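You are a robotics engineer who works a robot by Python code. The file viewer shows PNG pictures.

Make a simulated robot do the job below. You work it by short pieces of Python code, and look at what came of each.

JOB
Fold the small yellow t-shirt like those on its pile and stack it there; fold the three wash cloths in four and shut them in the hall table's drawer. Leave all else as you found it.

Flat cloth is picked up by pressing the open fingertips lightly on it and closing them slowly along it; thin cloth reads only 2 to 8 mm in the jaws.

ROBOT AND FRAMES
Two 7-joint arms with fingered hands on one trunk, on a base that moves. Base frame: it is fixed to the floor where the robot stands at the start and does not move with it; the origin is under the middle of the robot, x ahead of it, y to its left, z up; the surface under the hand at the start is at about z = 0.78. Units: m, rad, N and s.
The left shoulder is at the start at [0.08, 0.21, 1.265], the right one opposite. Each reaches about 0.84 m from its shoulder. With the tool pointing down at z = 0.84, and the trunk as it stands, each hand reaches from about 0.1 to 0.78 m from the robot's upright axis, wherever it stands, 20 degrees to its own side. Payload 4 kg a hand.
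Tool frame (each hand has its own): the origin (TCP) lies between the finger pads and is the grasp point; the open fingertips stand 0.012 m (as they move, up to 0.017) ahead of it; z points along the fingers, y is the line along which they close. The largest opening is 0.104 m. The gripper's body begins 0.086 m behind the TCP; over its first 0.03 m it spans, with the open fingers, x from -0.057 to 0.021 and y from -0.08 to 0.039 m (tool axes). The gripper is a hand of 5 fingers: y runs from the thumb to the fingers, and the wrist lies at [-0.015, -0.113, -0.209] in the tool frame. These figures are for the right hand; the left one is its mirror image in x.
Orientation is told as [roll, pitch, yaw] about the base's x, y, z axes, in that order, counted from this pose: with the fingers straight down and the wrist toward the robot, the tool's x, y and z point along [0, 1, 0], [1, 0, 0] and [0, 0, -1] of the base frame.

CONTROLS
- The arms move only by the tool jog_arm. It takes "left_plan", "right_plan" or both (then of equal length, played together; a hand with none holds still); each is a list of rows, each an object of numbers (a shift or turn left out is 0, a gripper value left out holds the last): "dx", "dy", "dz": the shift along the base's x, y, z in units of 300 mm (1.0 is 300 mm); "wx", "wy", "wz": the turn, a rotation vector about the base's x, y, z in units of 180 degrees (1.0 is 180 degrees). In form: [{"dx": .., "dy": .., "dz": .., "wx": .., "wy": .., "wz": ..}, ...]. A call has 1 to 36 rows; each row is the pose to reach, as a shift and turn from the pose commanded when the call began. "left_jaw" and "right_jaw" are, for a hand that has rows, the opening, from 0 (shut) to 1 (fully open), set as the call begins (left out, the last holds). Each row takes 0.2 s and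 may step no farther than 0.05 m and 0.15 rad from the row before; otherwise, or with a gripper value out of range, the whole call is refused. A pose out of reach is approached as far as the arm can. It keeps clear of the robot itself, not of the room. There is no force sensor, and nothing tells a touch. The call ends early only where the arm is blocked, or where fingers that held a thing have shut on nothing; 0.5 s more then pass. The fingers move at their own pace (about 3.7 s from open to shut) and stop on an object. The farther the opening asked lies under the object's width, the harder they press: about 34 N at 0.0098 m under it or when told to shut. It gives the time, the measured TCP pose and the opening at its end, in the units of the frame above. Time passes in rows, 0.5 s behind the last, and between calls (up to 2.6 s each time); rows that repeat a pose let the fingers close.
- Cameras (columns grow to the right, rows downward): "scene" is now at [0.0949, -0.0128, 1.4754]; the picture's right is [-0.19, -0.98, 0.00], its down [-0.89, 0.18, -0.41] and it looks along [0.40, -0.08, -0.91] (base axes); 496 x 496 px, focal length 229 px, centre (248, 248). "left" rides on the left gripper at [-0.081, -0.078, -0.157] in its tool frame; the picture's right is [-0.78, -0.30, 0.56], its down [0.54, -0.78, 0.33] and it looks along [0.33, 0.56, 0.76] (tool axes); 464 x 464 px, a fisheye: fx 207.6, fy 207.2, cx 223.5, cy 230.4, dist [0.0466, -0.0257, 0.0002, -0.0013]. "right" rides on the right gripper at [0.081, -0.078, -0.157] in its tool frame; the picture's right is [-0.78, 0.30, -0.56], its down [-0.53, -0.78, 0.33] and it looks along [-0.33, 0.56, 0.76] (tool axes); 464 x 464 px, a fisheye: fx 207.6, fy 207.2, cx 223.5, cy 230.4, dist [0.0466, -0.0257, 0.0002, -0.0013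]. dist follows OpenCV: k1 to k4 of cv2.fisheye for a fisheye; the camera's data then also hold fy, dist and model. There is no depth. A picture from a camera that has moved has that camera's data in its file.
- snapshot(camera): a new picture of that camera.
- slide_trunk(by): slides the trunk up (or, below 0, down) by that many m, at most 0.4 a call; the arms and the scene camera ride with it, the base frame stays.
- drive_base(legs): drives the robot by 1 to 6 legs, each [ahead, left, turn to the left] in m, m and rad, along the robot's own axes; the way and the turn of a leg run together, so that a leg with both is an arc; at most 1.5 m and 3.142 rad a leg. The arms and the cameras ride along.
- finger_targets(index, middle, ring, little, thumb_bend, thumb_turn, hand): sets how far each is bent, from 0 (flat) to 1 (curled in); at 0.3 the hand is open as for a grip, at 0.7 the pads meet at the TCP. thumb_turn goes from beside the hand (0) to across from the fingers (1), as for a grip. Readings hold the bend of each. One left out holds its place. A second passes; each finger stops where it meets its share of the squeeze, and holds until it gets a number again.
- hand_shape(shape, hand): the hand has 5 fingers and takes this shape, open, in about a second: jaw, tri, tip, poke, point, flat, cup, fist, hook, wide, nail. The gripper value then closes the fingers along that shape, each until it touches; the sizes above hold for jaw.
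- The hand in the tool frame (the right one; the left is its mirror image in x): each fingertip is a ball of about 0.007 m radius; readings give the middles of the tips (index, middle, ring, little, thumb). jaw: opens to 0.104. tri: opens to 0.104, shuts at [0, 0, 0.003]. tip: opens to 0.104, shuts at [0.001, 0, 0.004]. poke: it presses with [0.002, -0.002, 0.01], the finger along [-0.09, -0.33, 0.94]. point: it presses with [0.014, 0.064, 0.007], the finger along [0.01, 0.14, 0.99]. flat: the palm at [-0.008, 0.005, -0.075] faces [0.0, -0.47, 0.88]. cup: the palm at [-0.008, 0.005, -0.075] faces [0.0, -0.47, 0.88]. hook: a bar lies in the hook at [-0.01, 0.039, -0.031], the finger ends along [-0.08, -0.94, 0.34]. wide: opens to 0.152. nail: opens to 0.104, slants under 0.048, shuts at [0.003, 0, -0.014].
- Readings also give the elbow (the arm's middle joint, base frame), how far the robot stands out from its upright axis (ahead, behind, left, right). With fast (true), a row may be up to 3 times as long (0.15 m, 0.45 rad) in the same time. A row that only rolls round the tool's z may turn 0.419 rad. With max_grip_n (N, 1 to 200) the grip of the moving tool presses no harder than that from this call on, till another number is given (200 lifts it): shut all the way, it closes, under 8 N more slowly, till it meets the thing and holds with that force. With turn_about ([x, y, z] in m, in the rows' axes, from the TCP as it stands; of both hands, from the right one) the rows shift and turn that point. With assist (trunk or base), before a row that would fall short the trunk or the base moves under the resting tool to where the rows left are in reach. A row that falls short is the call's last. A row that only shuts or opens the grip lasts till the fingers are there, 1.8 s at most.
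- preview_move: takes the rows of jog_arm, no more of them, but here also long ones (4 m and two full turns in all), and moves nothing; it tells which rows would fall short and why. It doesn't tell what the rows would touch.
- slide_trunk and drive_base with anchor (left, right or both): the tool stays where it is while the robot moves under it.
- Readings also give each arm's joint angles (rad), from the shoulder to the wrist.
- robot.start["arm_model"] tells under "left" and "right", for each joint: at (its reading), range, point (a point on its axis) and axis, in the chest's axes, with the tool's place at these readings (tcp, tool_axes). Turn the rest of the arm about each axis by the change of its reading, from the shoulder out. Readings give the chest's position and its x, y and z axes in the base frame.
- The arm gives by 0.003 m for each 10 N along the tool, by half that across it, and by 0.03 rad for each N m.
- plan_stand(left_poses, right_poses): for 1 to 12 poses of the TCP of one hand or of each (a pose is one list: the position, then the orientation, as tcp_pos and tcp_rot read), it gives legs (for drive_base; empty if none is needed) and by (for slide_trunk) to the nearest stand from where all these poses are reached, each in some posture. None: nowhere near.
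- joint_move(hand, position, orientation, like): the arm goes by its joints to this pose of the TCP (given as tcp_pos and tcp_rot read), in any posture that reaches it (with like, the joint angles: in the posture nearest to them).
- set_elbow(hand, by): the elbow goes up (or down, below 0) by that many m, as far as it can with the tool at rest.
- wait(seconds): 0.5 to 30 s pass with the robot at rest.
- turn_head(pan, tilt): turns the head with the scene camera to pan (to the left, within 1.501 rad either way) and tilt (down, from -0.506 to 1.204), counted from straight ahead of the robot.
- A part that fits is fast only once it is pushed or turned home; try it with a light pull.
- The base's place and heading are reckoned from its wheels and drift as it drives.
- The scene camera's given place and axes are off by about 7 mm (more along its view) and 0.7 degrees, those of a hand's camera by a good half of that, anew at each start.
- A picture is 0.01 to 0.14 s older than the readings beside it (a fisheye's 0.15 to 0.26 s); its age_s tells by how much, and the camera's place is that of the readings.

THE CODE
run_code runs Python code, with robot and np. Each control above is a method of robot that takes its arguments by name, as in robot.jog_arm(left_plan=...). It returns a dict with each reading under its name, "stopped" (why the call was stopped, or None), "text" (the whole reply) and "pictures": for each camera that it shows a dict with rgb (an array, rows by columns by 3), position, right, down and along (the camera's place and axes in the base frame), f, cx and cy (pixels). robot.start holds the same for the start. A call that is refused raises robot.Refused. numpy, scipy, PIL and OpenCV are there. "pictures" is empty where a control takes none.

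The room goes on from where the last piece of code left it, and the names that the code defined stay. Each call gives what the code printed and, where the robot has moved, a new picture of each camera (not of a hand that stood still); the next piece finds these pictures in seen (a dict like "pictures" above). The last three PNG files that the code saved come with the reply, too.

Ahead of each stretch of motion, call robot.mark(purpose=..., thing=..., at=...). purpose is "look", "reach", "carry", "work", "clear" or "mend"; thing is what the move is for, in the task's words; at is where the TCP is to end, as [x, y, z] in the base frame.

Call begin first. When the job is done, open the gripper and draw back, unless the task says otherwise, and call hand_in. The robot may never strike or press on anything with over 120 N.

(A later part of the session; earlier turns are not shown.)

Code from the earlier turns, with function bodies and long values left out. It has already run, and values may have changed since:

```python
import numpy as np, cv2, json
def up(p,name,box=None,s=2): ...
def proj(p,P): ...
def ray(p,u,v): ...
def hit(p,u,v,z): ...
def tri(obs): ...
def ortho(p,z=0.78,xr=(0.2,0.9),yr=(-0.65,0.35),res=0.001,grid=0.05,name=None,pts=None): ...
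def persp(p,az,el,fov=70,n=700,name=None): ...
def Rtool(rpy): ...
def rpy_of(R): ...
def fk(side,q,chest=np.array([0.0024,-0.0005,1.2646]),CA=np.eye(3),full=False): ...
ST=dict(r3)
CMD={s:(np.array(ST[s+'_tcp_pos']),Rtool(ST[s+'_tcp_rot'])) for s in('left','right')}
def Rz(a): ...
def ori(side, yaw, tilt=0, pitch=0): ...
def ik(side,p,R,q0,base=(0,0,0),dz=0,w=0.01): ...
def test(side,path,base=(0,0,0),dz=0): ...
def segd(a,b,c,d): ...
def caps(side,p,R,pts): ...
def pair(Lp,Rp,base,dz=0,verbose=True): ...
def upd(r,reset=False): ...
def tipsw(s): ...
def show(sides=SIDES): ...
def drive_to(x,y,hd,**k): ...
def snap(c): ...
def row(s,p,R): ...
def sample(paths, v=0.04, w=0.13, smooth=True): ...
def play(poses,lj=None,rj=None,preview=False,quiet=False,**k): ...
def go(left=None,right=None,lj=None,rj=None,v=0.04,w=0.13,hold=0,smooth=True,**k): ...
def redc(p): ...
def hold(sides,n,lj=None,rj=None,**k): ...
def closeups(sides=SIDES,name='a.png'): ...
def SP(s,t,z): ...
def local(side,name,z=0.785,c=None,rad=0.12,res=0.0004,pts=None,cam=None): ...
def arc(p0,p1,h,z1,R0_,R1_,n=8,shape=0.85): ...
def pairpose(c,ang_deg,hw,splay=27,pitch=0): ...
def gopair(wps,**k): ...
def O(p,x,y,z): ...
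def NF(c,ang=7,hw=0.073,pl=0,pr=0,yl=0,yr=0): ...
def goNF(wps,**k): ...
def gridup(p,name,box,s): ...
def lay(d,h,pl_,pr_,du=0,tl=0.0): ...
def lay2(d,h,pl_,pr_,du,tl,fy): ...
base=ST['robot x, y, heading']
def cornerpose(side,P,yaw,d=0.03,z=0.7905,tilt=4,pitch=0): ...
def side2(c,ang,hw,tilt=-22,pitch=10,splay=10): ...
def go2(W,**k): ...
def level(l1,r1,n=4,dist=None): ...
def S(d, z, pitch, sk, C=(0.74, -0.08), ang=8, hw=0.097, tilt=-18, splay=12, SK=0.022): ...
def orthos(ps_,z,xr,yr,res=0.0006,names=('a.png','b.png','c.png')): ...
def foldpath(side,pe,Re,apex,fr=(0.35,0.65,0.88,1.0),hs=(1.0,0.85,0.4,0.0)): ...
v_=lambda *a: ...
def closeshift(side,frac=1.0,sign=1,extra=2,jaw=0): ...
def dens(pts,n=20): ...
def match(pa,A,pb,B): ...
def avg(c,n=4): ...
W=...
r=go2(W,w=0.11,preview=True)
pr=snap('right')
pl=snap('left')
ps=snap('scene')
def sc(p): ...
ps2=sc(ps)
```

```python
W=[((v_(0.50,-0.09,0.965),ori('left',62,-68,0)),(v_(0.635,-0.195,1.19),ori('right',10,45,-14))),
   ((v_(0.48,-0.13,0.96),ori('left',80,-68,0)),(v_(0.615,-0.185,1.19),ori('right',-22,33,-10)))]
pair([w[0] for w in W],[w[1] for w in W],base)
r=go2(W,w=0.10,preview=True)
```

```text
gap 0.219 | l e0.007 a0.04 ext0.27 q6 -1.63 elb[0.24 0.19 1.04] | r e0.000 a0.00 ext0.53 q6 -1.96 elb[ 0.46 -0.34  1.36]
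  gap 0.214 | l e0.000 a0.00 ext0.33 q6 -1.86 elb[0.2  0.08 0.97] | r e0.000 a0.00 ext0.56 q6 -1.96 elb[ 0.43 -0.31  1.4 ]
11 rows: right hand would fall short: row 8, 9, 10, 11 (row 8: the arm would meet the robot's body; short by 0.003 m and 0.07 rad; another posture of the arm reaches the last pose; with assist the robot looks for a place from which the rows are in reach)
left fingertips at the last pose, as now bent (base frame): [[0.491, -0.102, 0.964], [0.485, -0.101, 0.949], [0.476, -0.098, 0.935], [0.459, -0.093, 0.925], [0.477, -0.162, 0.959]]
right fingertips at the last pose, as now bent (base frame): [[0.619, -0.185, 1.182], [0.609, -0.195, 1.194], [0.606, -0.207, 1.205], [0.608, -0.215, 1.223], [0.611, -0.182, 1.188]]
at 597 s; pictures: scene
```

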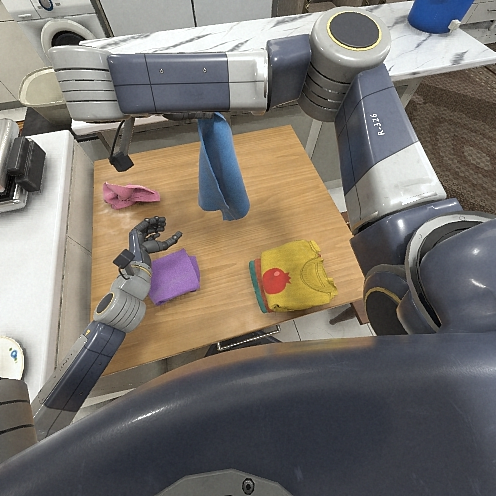

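```python
for Pp,yaw,tilt,pitch in (((0.63,-0.19,1.19),-22,20,-5),((0.63,-0.19,1.19),-25,28,5),((0.63,-0.19,1.19),-30,15,0),((0.63,-0.22,1.18),-22,25,-5),((0.63,-0.19,1.18),-40,10,0)):
    Wr=[(v_(0.64,-0.195,1.19),ori('right',12,(58+tilt)/2-4,(pitch-18)/2+3)),(np.array(Pp),ori('right',yaw,tilt,pitch))]
    print(Pp,yaw,tilt,pitch); 
    import io,contextlib
    with contextlib.redirect_stdout(io.StringIO()): r=go(right=Wr,w=0.1,preview=True)
    print('   ',r['text'].split('\n')[0][:260])
```

```text
(0.63, -0.19, 1.19) -22 20 -5
    every row is in reach
(0.63, -0.19, 1.19) -25 28 5
    right hand would fall short: row 11 (row 11: the arm would meet the robot's body; short by 0.001 m and 0.087 rad; another posture of the arm reaches the last pose; with assist the robot looks for a place from which the rows are in reach)
(0.63, -0.19, 1.19) -30 15 0
    every row is in reach
(0.63, -0.22, 1.18) -22 25 -5
    every row is in reach
(0.63, -0.19, 1.18) -40 10 0
    every row is in reach
at 597 s; pictures: scene
```

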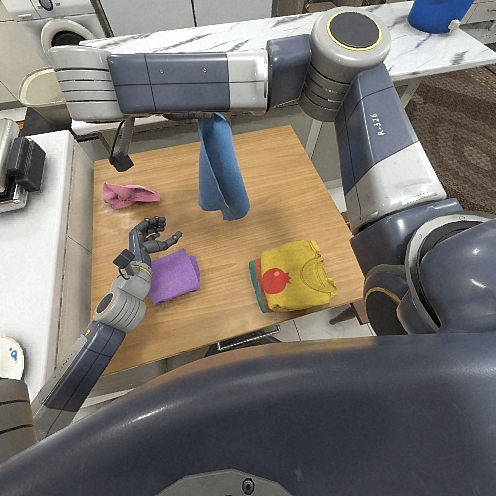

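```python
W=[((v_(0.505,-0.09,0.965),ori('left',60,-68,0)),(v_(0.64,-0.195,1.19),ori('right',10,35,-10))),
   ((v_(0.49,-0.12,0.96),ori('left',76,-68,0)),(v_(0.635,-0.19,1.185),ori('right',-27,18,-6)))]
r=go2(W,w=0.09,preview=True)
if 'every row' in r['text']:
    robot.mark(purpose='reach',thing='blue wash cloth, second corner',at=W[-1][0][0].tolist())
    go2(W,w=0.09)
    pr=snap('right'); pl=snap('left'); ps=snap('scene')
    up(pr,'r.png',(0,0,464,464),2); up(pl,'l.png',(0,0,464,464),2); up(ps,'s.png',(100,40,340,300),4)
```

```text
14 rows: every row is in reach
left fingertips at the last pose, as now bent (base frame): [[0.503, -0.093, 0.964], [0.497, -0.091, 0.949], [0.488, -0.088, 0.935], [0.472, -0.082, 0.925], [0.485, -0.151, 0.959]]
right fingertips at the last pose, as now bent (base frame): [[0.641, -0.189, 1.178], [0.629, -0.2, 1.186], [0.623, -0.214, 1.194], [0.622, -0.225, 1.209], [0.631, -0.186, 1.183]]
t 600.5 stopped None base [0.0994, -0.2032, 0.139] chest z 1.2642
  left [ 0.4902 -0.1208  0.9608] dev mm [ 0.2 -0.8  0.8] rot dev [ 0.001  0.004 -0.001] open 0.0468 tip bottom z [0.9572 0.943  0.9283 0.9187 0.9525] elb [0.17 0.1  0.98]
  right [ 0.636  -0.1916  1.185 ] dev mm [ 1.  -1.6  0. ] rot dev [-0.002  0.001  0.005] open 0.0 tip bottom z [1.1702 1.1788 1.1865 1.2029 1.1756] elb [ 0.49 -0.39  1.36]
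at 601 s; pictures: scene, right, left, r.png, l.png, s.png
```

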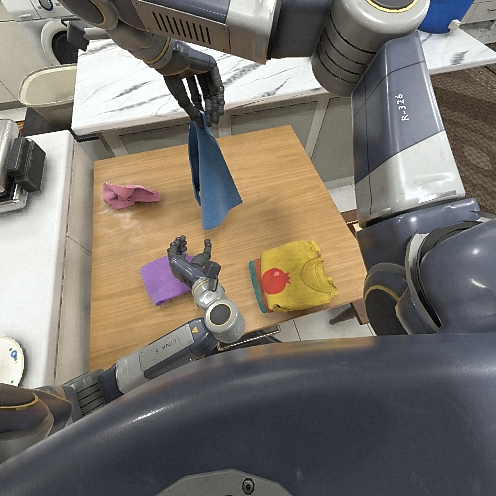

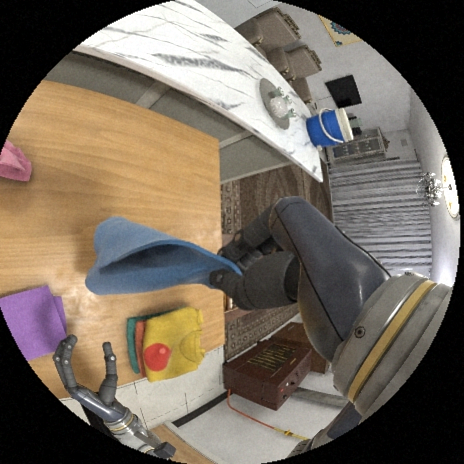

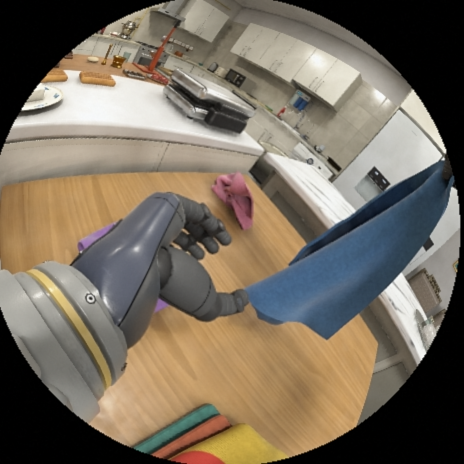

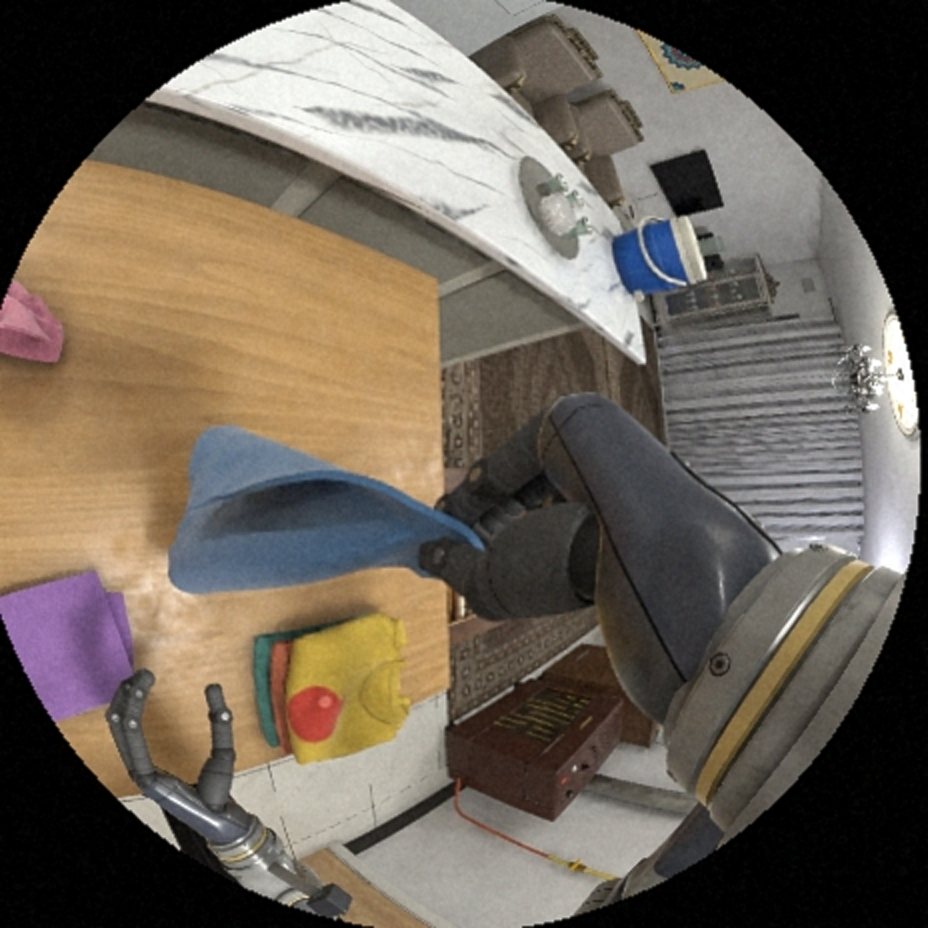

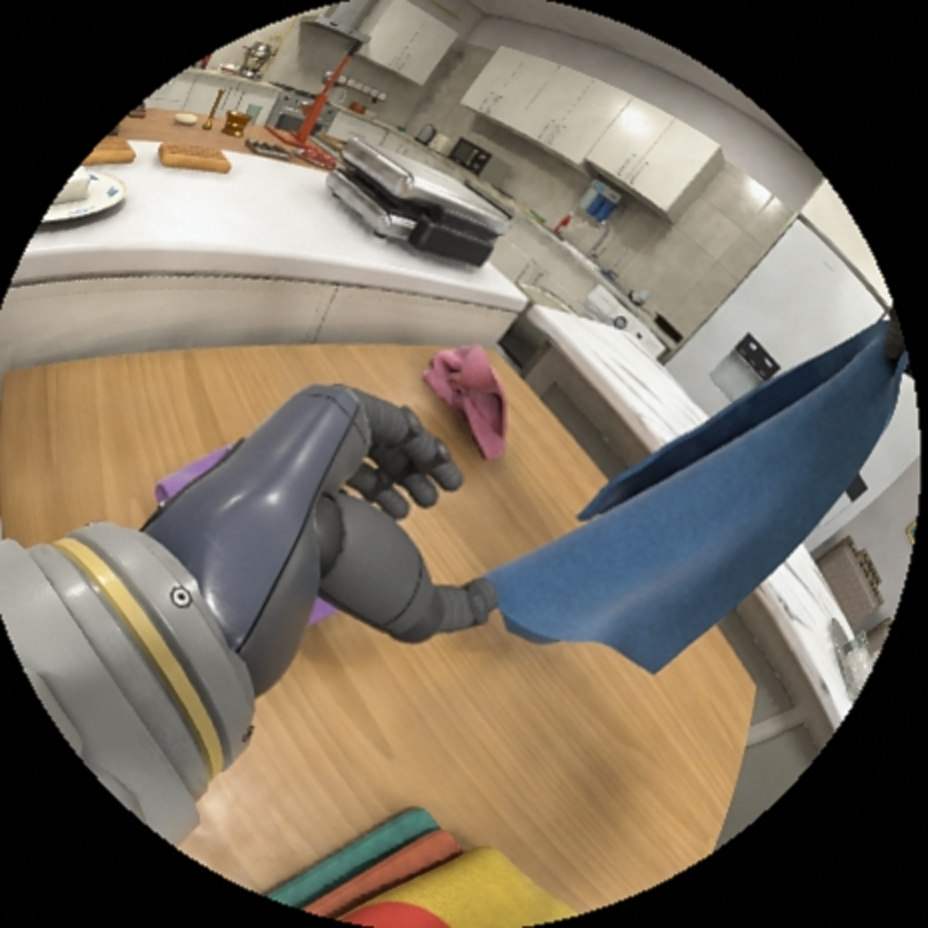

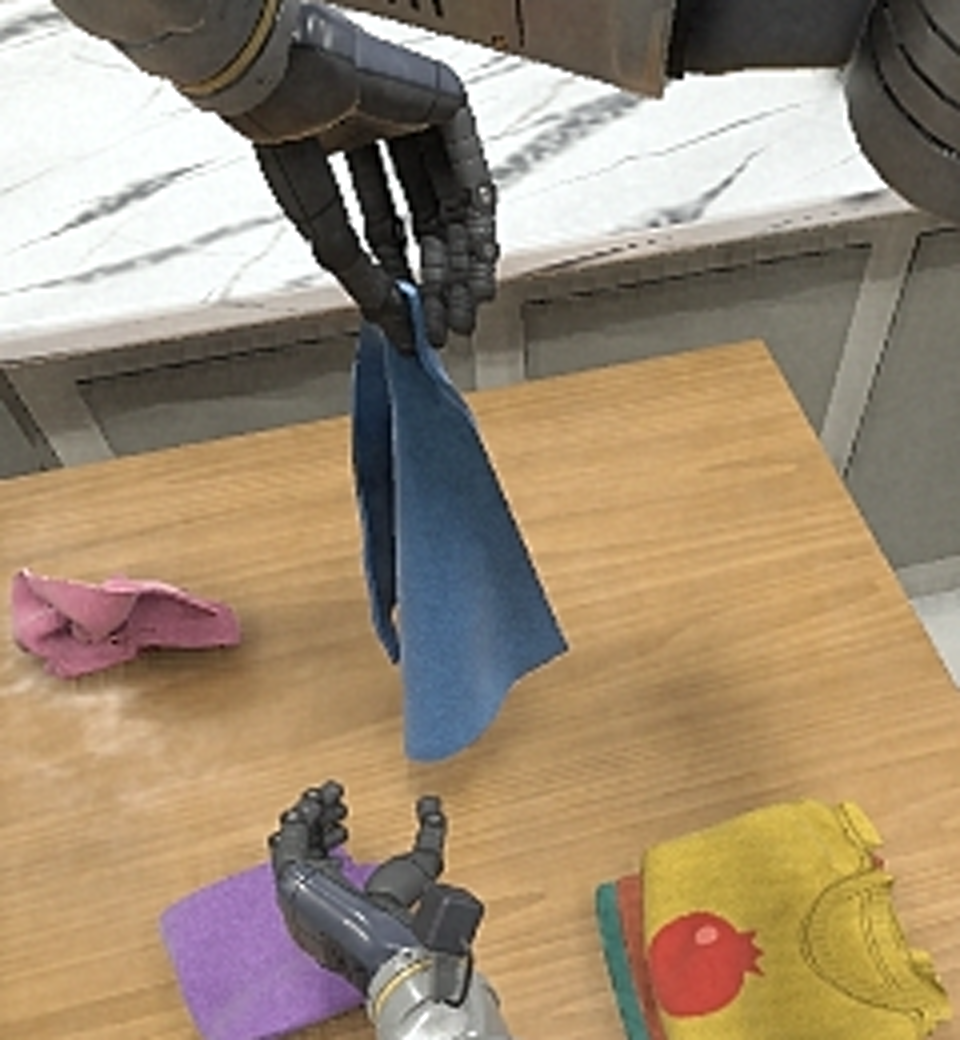

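```python
pr=snap('right'); pl=snap('left'); ps=snap('scene')
gridup(pr,'r.png',(75,200,215,305),7); gridup(pl,'l.png',(235,190,385,345),6); gridup(ps,'s.png',(175,110,250,235),8)
```

```text
at 604 s; pictures: r.png, l.png, s.png
```

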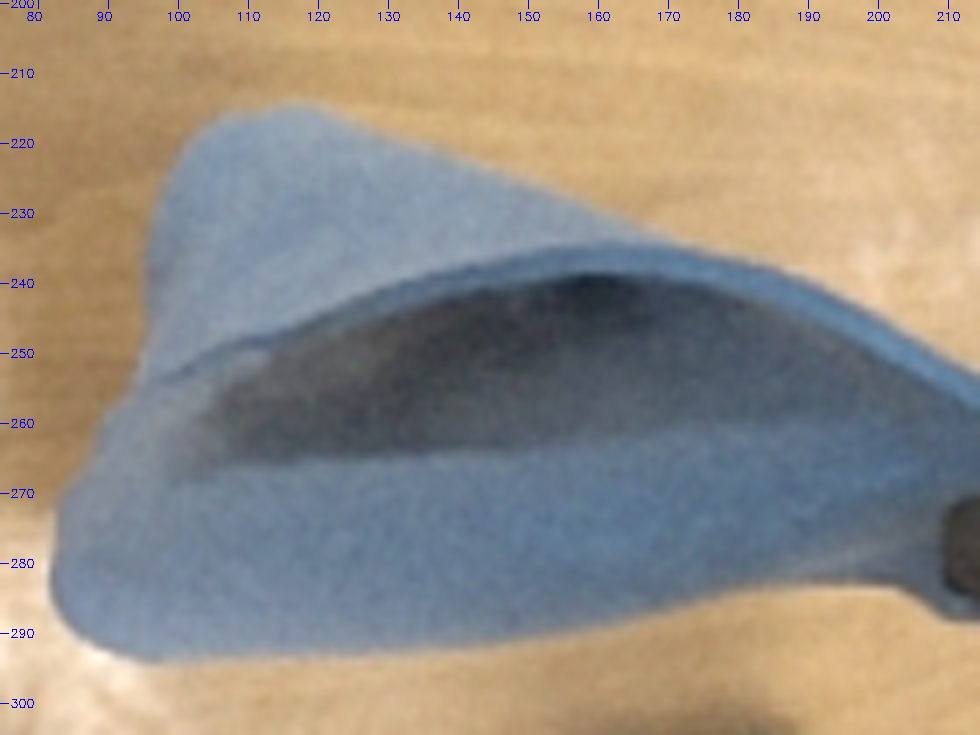

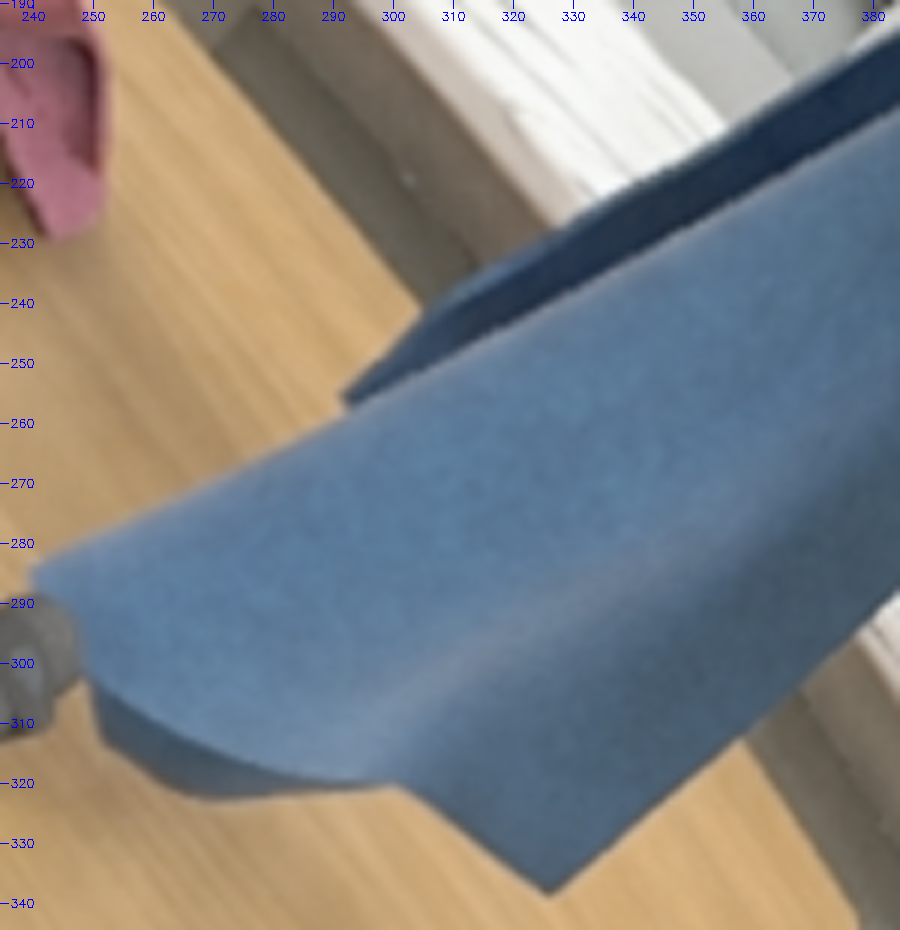

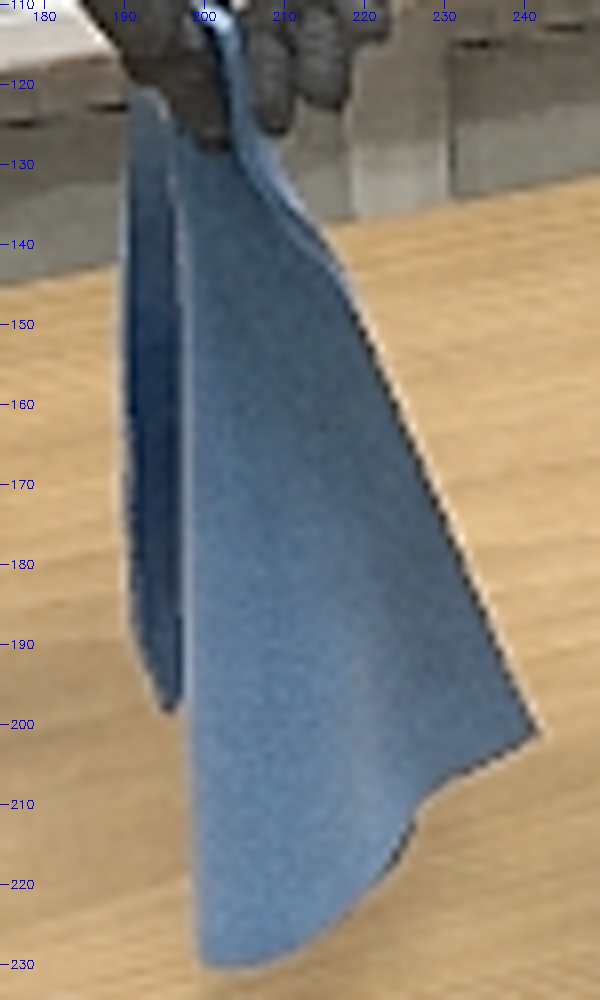

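```python
ps2=sc(ps)
print('B',tri([(pl,292,256),(pr,95,255)]),tri([(pl,292,256),(pr,95,255),(ps2,196,198.5)]))
print('edge AB'); match(pl,[(298,249),(306,241),(316,234),(330,226),(350,215),(375,200)],pr,[(95,255),(108,249),(125,243),(140,238),(160,236),(180,238),(200,248)])
print('D',tri([(pl,326,339),(ps2,242,201)]),'roll tip',tri([(pl,240,285),(ps2,200,230)]), tri([(ps2,203,230.5),(pr,85,288)]))
print('roll side'); match(pl,[(250,279),(270,270),(290,260),(310,249),(340,232)],ps2,[(199.3,230),(198.5,210),(198,190),(197.5,160),(197,140)])
print(pr['position'],pl['position'])
```

```text
B (array([ 0.63705544, -0.13090545,  0.94832357]), [0.0024, 0.0024]) (array([ 0.63748016, -0.1321039 ,  0.94805391]), [0.0036, 0.0013, 0.0024])
edge AB
(298, 249) [ 95. 255.] [ 0.637 -0.128  0.963] [0.002, 0.002]
(306, 241) [ 95. 255.] [ 0.638 -0.125  0.98 ] [0.0008, 0.0008]
(316, 234) [ 97.7 253.7] [ 0.64  -0.126  0.997] [0.0002, 0.0002]
(330, 226) [103.9 250.9] [ 0.645 -0.13   1.019] [0.0001, 0.0001]
(350, 215) [115.2 246.5] [ 0.652 -0.136  1.049] [0.0001, 0.0001]
(375, 200) [132.1 240.6] [ 0.659 -0.143  1.088] [0.0001, 0.0001]
D (array([ 0.63161943, -0.26547422,  0.92063594]), [0.0026, 0.0026]) roll tip (array([ 0.55781415, -0.13030214,  0.90251304]), [0.0022, 0.0022]) (array([ 0.57051019, -0.13535898,  0.87696785]), [0.0025, 0.0025])
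roll side
(250, 279) [199.3 230. ] [ 0.529 -0.136  0.948] [0.0009, 0.0009]
(270, 270) [199.1 225.8] [ 0.519 -0.143  0.984] [0.0001, 0.0001]
(290, 260) [198.9 220.5] [ 0.519 -0.147  1.008] [0.0001, 0.0001]
(310, 249) [198.7 215.3] [ 0.519 -0.15   1.028] [0.0001, 0.0001]
(340, 232) [198.4 207.9] [ 0.519 -0.155  1.057] [0.0001, 0.0001]
[ 0.639  -0.0502  1.3153] [ 0.3608 -0.168   1.0966]
at 604 s; pictures: none, as the robot has not moved
```

```python
RL=ori('left',58,-68,0); axl=RL[:,1]
def thumb2tcp(T,R,jaw): return np.array(T,float)+R[:,1]*(0.008+0.052*jaw)-R[:,2]*0.002
W=[(thumb2tcp((0.55,-0.105,0.975),RL,0.6),ori('left',64,-68,0)),(thumb2tcp((0.595,-0.117,0.984),RL,0.6),RL),(thumb2tcp((0.618,-0.131,0.984),RL,0.6),RL)]
r=go(left=W,v=0.025,preview=True)
if 'every row' in r['text']:
    robot.mark(purpose='reach',thing='blue wash cloth, second corner',at=W[-1][0].tolist())
    go(left=W,v=0.025,lj=0.6)
    pr=snap('right'); pl=snap('left'); ps=snap('scene')
    gridup(pr,'r.png',(55,200,195,315),7); gridup(pl,'l.png',(190,215,340,345),6); gridup(ps,'s.png',(160,140,235,235),9)
    print(tipsw('left').round(3))
```

```text
7 rows: every row is in reach
left fingertips at the last pose, as now bent (base frame): [[0.658, -0.075, 0.989], [0.653, -0.072, 0.973], [0.645, -0.066, 0.96], [0.632, -0.055, 0.95], [0.623, -0.125, 0.984]]
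t 608.6 stopped None base [0.0994, -0.2032, 0.139] chest z 1.2642
  left [ 0.6379 -0.0973  0.9855] dev mm [ 0.7 -0.5  0.8] rot dev [-0.001 -0.002 -0.   ] open 0.06 tip bottom z [0.9834 0.9664 0.9529 0.9436 0.9772] elb [0.23 0.15 1.  ]
[[ 0.663 -0.068  0.99 ]
 [ 0.658 -0.064  0.973]
 [ 0.649 -0.06   0.96 ]
 [ 0.637 -0.049  0.951]
 [ 0.619 -0.131  0.984]]
at 609 s; pictures: scene, left, r.png, l.png, s.png
```

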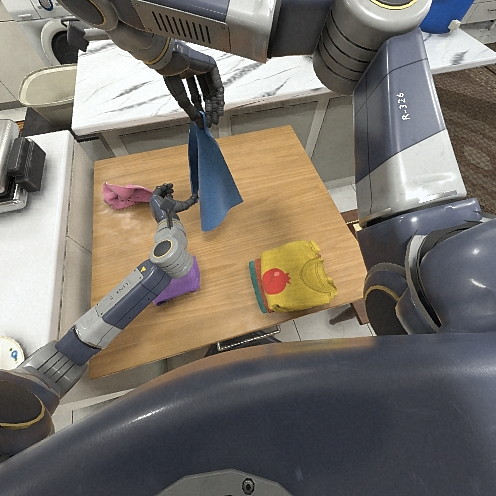

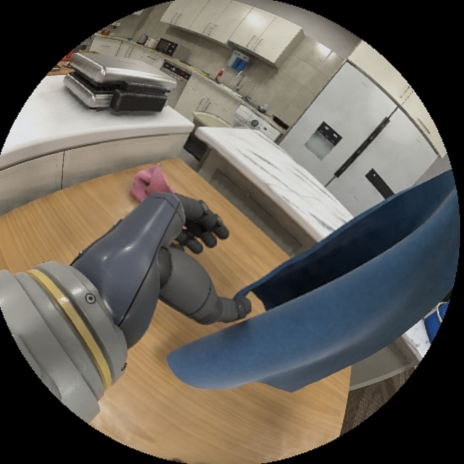

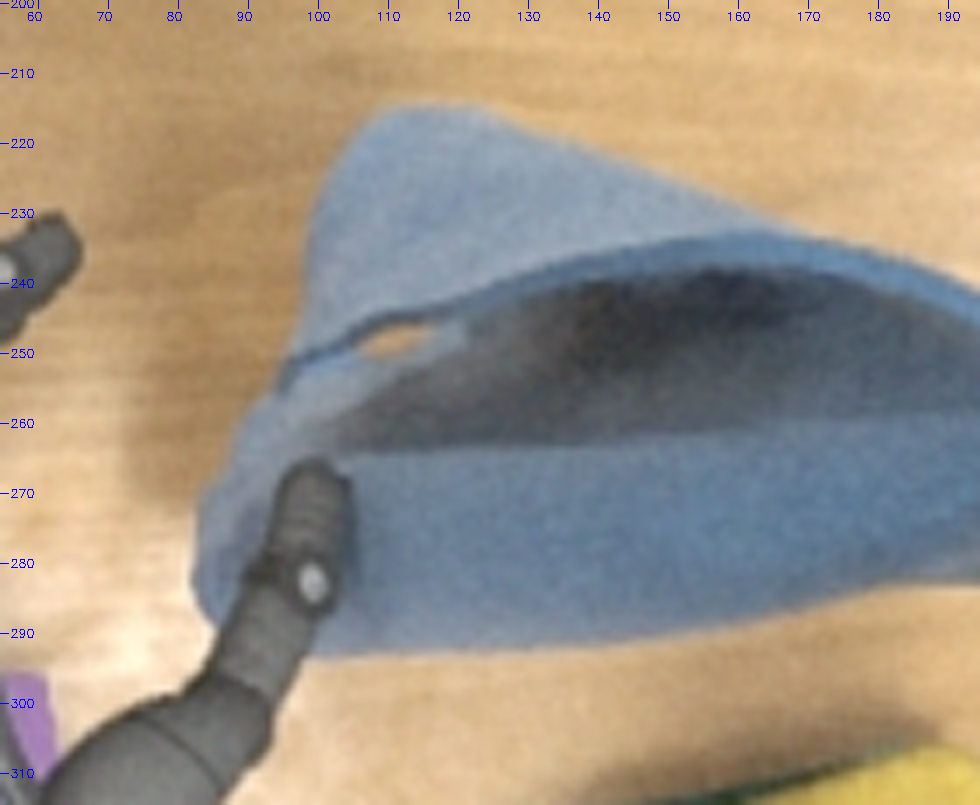

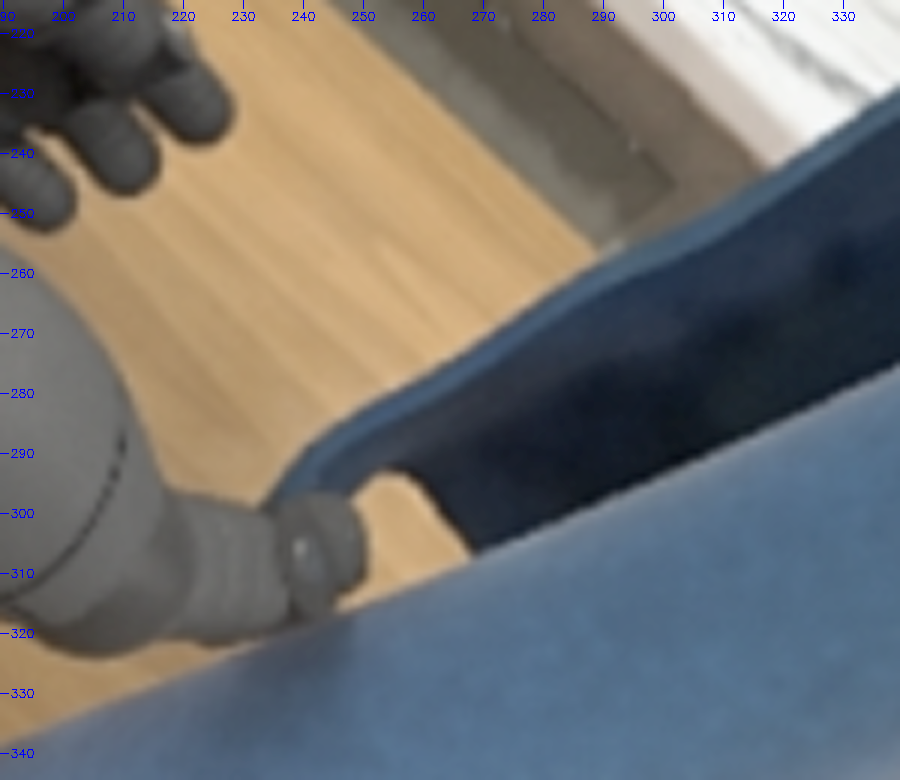

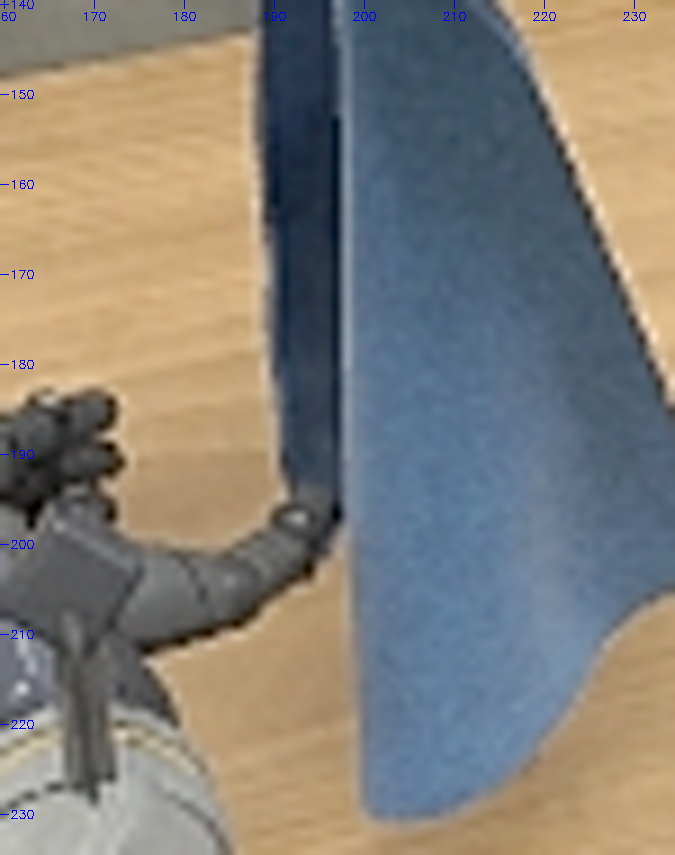

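```python
pr=snap('right'); pl=snap('left')
gridup(pr,'r.png',(55,200,195,315),7); gridup(pl,'l.png',(190,215,340,345),6)
match(pl,[(235,298),(242,289),(252,283),(265,276),(290,260),(315,246)],pr,[(94,257),(96,251),(103,248),(109,245),(118,244),(130,240),(145,237),(160,235)])
print('bottom'); match(pl,[(248,297),(254,293),(260,294),(264,300),(268,306)],pr,[(96,251),(98,240),(100,228),(104,220),(110,215),(122,215)])
for y in (-0.125,-0.13,-0.135,-0.14,-0.145):
    print(y,[proj(pl,(x,y,0.975)).round(0).tolist() for x in (0.64,0.655,0.67)])
```

```text
(235, 298) [ 94. 257.] [ 0.634 -0.125  0.974] [0.0006, 0.0006]
(242, 289) [ 94. 257.] [ 0.635 -0.122  0.989] [0.0004, 0.0004]
(252, 283) [ 96.4 250.8] [ 0.644 -0.124  0.994] [0.0001, 0.0001]
(265, 276) [100.4 249.1] [ 0.647 -0.127  1.008] [0.0001, 0.0001]
(290, 260) [108.1 245.5] [ 0.653 -0.13   1.034] [0.0001, 0.0001]
(315, 246) [117.1 244.1] [ 0.655 -0.134  1.059] [0.0001, 0.0001]
bottom
(248, 297) [101.9 224.2] [ 0.694 -0.143  0.928] [0.0, 0.0]
(254, 293) [104.3 219.7] [ 0.702 -0.145  0.934] [0.0001, 0.0001]
(260, 294) [108.7 216.1] [ 0.711 -0.153  0.932] [0.0, 0.0]
(264, 300) [113.8 215. ] [ 0.716 -0.165  0.925] [0.0001, 0.0001]
(268, 306) [118.8 215. ] [ 0.719 -0.176  0.92 ] [0.0, 0.0]
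-0.125 [[239.0, 295.0], [246.0, 287.0], [252.0, 279.0]]
-0.13 [[243.0, 299.0], [249.0, 290.0], [255.0, 283.0]]
-0.135 [[246.0, 302.0], [253.0, 294.0], [259.0, 286.0]]
-0.14 [[250.0, 306.0], [256.0, 297.0], [262.0, 289.0]]
-0.145 [[253.0, 310.0], [259.0, 301.0], [265.0, 293.0]]
at 612 s; pictures: r.png, l.png
```

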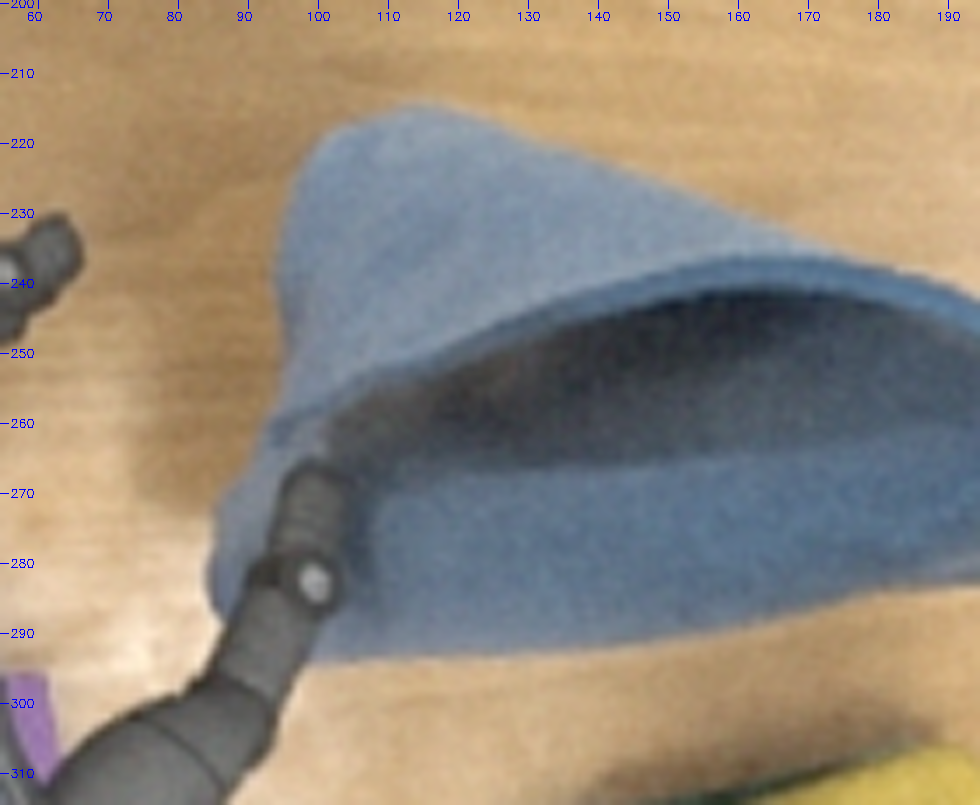

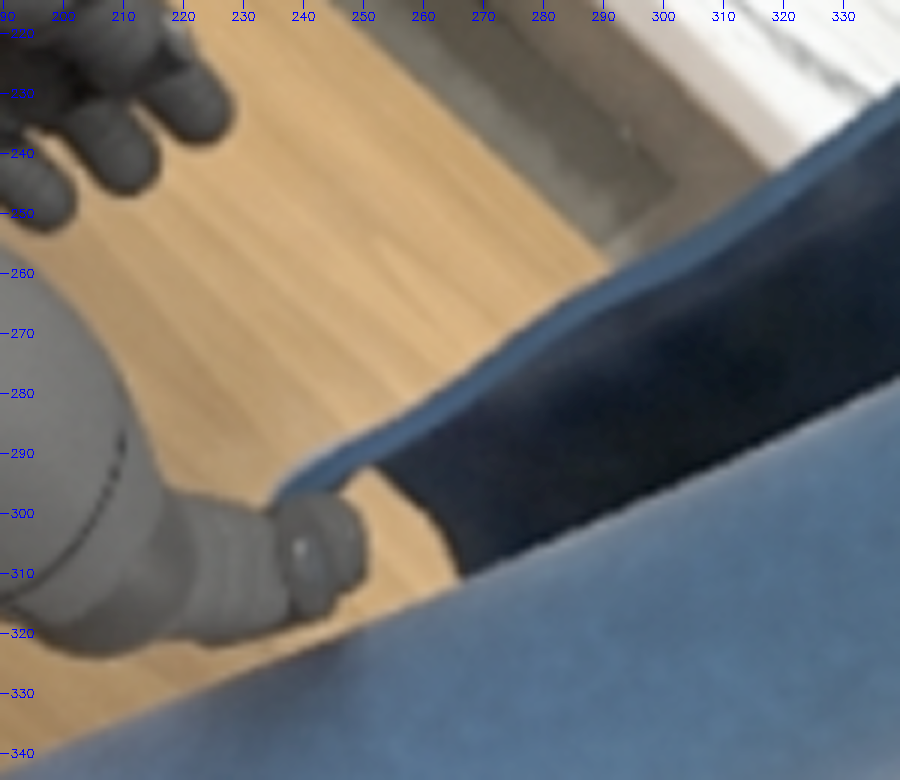

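```python
Tf=v_(0.660,-0.138,0.970)
W=[(thumb2tcp((0.634,-0.138,0.982),RL,0.58),RL),(thumb2tcp(Tf,RL,0.58),RL)]
robot.mark(purpose='reach',thing='blue wash cloth, second corner',at=W[-1][0].tolist())
go(left=W,v=0.012)
pr=snap('right'); pl=snap('left')
gridup(pr,'r.png',(55,190,195,305),7); gridup(pl,'l.png',(170,215,320,345),6)
print(tipsw('left').round(3))
```

```text
t 613.6 stopped None base [0.0994, -0.2032, 0.139] chest z 1.2647
  left [ 0.6783 -0.1054  0.9712] dev mm [-0.3 -0.7  0.5] rot dev [-0.001 -0.002  0.002] open 0.06 tip bottom z [0.9691 0.9521 0.9386 0.9293 0.9629] elb [0.26 0.14 1.01]
[[ 0.703 -0.076  0.976]
 [ 0.698 -0.073  0.959]
 [ 0.689 -0.068  0.946]
 [ 0.677 -0.057  0.936]
 [ 0.66  -0.139  0.97 ]]
at 614 s; pictures: scene, left, r.png, l.png
```

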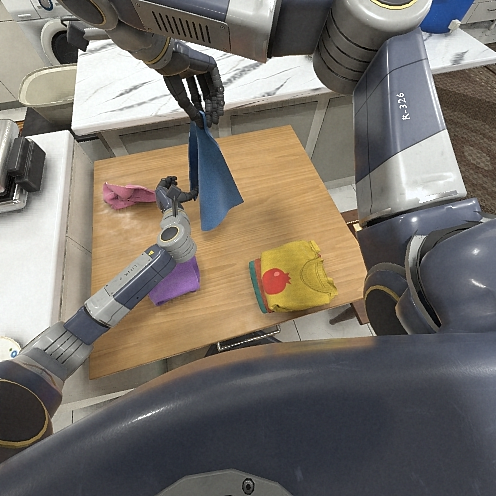

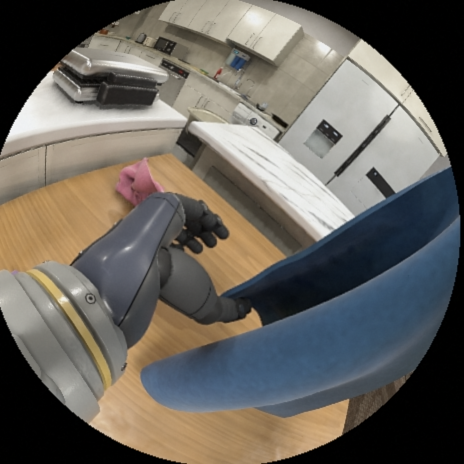

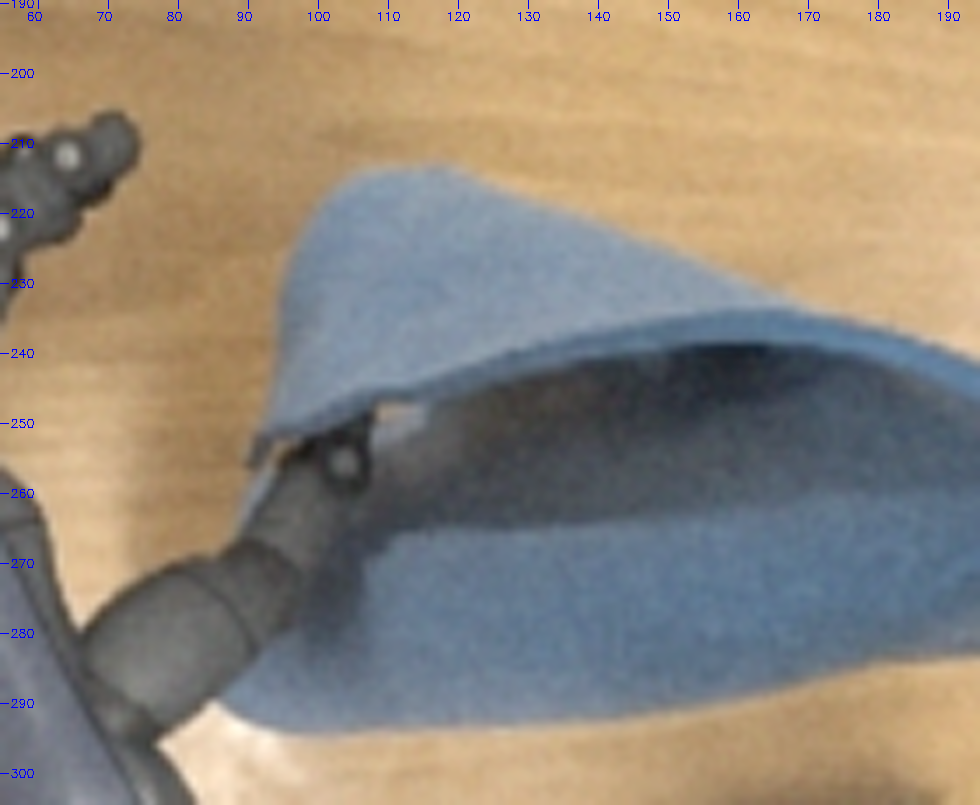

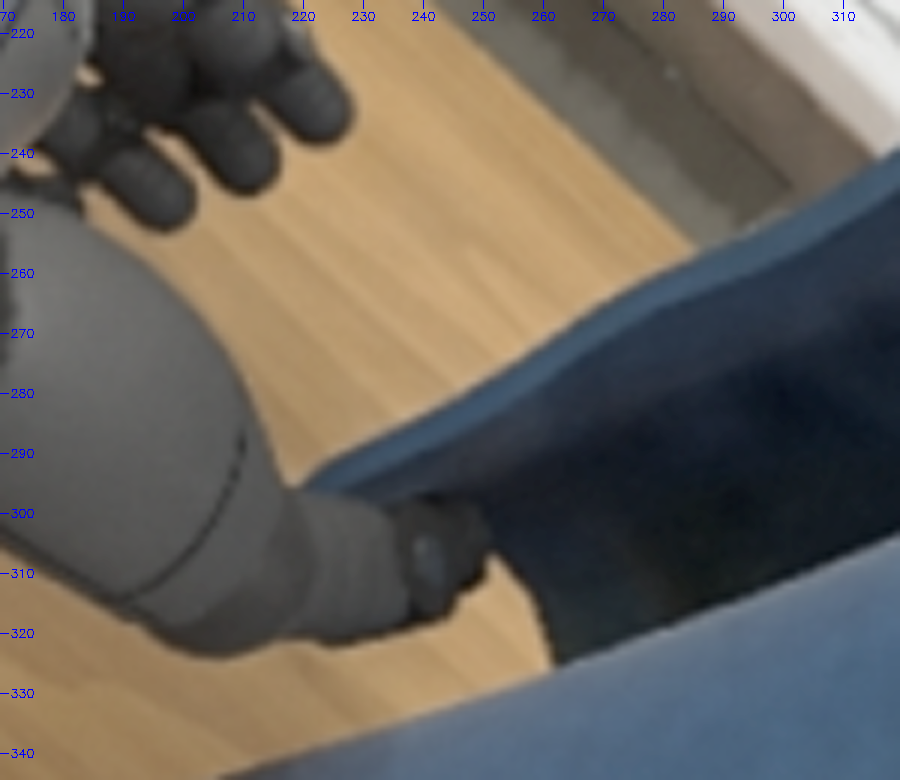

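```python
P3=v_(0.669,-0.130,0.970); p0_,R0_=CMD['left']
play({'left':[(p0_+(P3-p0_)*u,R0_) for u in np.linspace(0,1,12)[1:]]+[(P3,R0_)]*2},0,None)
print(np.array(ST['left_fingertips']).round(4))
pr=snap('right'); pl=snap('left')
gridup(pr,'r.png',(55,190,195,305),7); gridup(pl,'l.png',(170,215,320,345),6)
print(np.linalg.norm(CMD['left'][0]-CMD['right'][0]))
```

```text
t 617.1 stopped None base [0.0994, -0.2032, 0.139] chest z 1.2647
  left [ 0.6695 -0.1308  0.9699] dev mm [ 0.5 -0.8 -0.1] rot dev [-0.001 -0.002  0.002] open 0.0 tip bottom z [0.9657 0.9506 0.9369 0.9274 0.961 ] elb [0.26 0.12 1.01]
[[-0.0045  0.0033  0.0038]
 [ 0.0113  0.0037  0.0049]
 [ 0.0281 -0.0007 -0.0003]
 [ 0.043   0.001  -0.0117]
 [ 0.0004 -0.0105  0.0041]]
0.22578972518695362
at 618 s; pictures: scene, left, r.png, l.png
```

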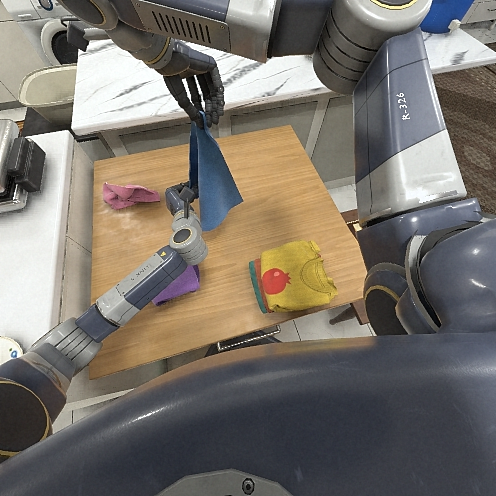

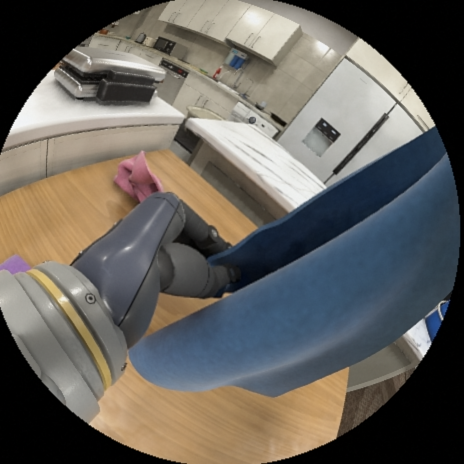

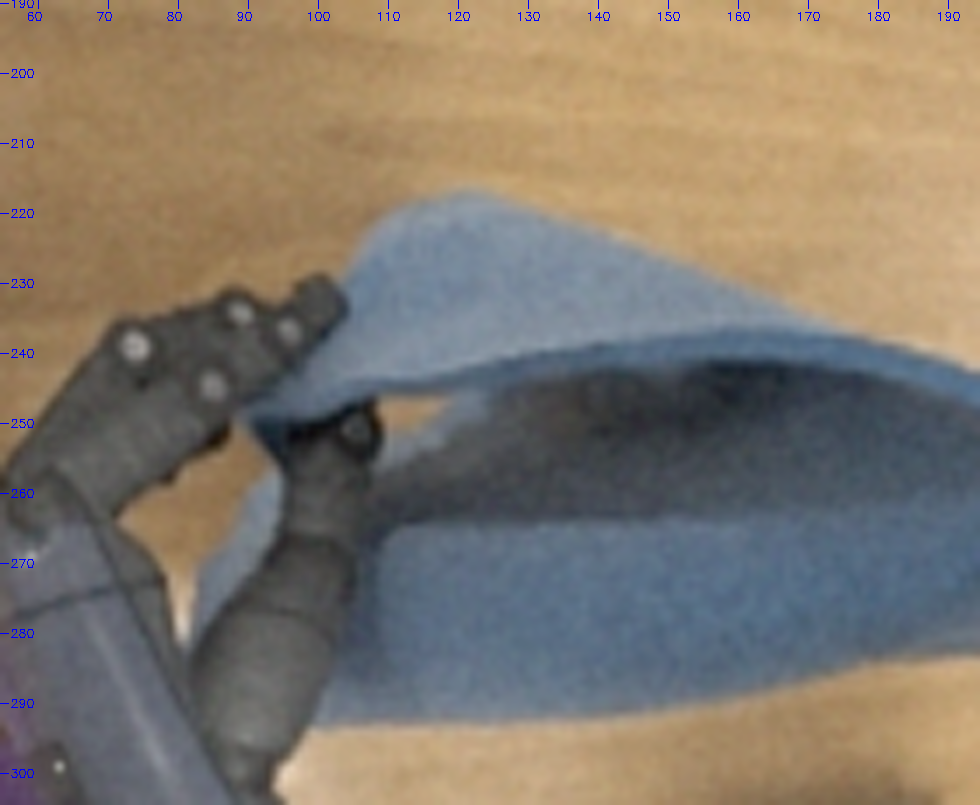

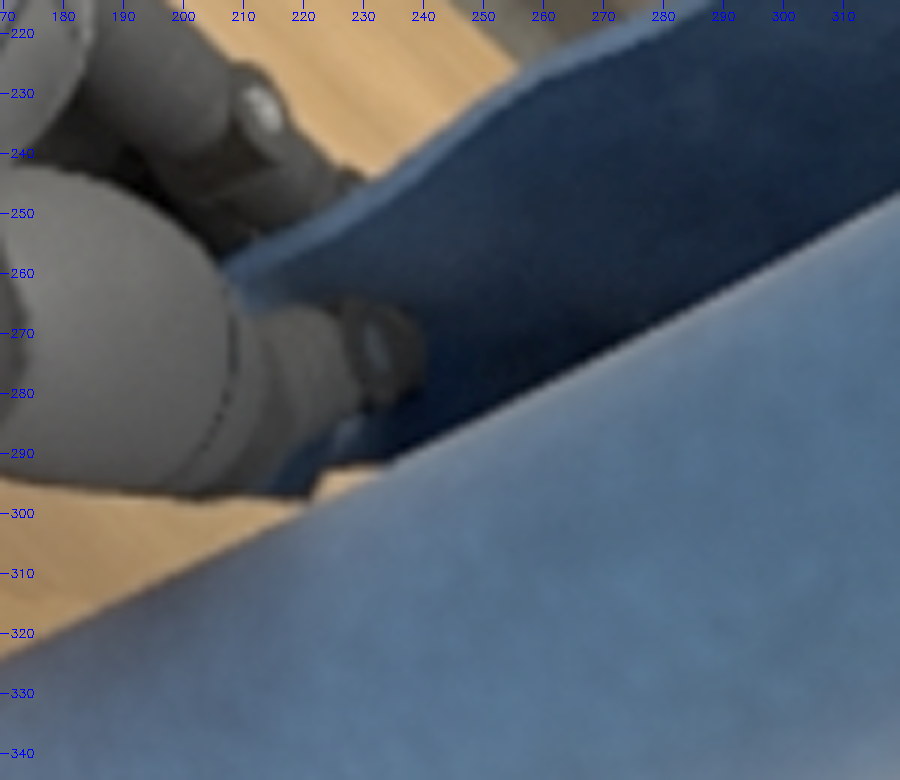

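```python
CB=(0.765,-0.19)
def SB(d,z,pitch,C=CB,ang=2,hw=0.114,tilt=-5,splay=8): return S(d,z,pitch,90,C=C,ang=ang,hw=hw,tilt=tilt,splay=splay,SK=0)
Wl=level(*SB(0.0,1.095,8),n=4)
Wlay=[SB(0.0,1.07,8),SB(0.025,1.035,12),SB(0.095,0.98,12),SB(0.17,0.925,5),SB(0.165,0.885,-12),SB(0.11,0.85,-25),SB(0.05,0.812,-30)]
pair([w[0] for w in Wl+Wlay],[w[1] for w in Wl+Wlay],base)
r=go2(Wl+Wlay,preview=True)
```

```text
gap 0.125 | l e0.000 a0.00 ext0.36 q6 -0.99 elb[0.31 0.19 1.07] | r e0.000 a0.00 ext0.49 q6 -1.74 elb[ 0.46 -0.45  1.36]
  gap 0.099 | l e0.000 a0.00 ext0.37 q6 -0.88 elb[0.36 0.22 1.16] | r e0.000 a0.00 ext0.46 q6 -1.49 elb[ 0.45 -0.51  1.34]
  gap 0.070 | l e0.000 a0.00 ext0.40 q6 -0.79 elb[0.39 0.22 1.25] | r e0.000 a0.00 ext0.45 q6 -1.21 elb[ 0.44 -0.55  1.31]
  gap 0.071 | l e0.000 a0.00 ext0.45 q6 -0.91 elb[0.42 0.19 1.29] | r e0.000 a0.00 ext0.46 q6 -0.93 elb[ 0.43 -0.58  1.27]
  gap 0.071 | l e0.000 a0.00 ext0.45 q6 -0.88 elb[0.42 0.19 1.28] | r e0.000 a0.00 ext0.46 q6 -0.90 elb[ 0.43 -0.58  1.26]
  gap 0.072 | l e0.000 a0.00 ext0.41 q6 -0.84 elb[0.4  0.21 1.25] | r e0.000 a0.00 ext0.43 q6 -0.85 elb[ 0.41 -0.6   1.23]
  gap 0.072 | l e0.000 a0.00 ext0.36 q6 -0.91 elb[0.37 0.23 1.2 ] | r e0.000 a0.00 ext0.37 q6 -0.90 elb[ 0.38 -0.62  1.18]
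  gap 0.069 | l e0.000 a0.00 ext0.32 q6 -0.98 elb[0.35 0.24 1.17] | r e0.000 a0.00 ext0.33 q6 -0.96 elb[ 0.35 -0.63  1.16]
  gap 0.060 | l e0.000 a0.00 ext0.39 q6 -1.00 elb[0.38 0.21 1.18] | r e0.000 a0.00 ext0.40 q6 -1.02 elb[ 0.38 -0.61  1.16]
  gap 0.050 | l e0.000 a0.00 ext0.50 q6 -1.08 elb[0.42 0.15 1.16] | r e0.000 a0.00 ext0.51 q6 -1.10 elb[ 0.43 -0.54  1.15]
  gap 0.045 | l e0.000 a0.00 ext0.59 q6 -1.08 elb[0.45 0.04 1.15] | r e0.001 a0.00 ext0.60 q6 -1.08 elb[ 0.46 -0.41  1.15]
24 rows: left hand would fall short: row 24 (row 24: joint 4 at its end (1 is at the shoulder); short by 0.011 m and 0.017 rad; the last pose is in reach with the trunk moved by -0.05 m; with assist the robot looks for a place from which the rows are in reach)
left fingertips at the last pose, as now bent (base frame): [[0.713, -0.086, 0.806], [0.711, -0.068, 0.806], [0.714, -0.051, 0.81], [0.724, -0.036, 0.818], [0.705, -0.08, 0.812]]
right fingertips at the last pose, as now bent (base frame): [[0.72, -0.3, 0.806], [0.719, -0.317, 0.808], [0.724, -0.334, 0.81], [0.735, -0.348, 0.818], [0.713, -0.305, 0.814]]
at 620 s; pictures: scene
```

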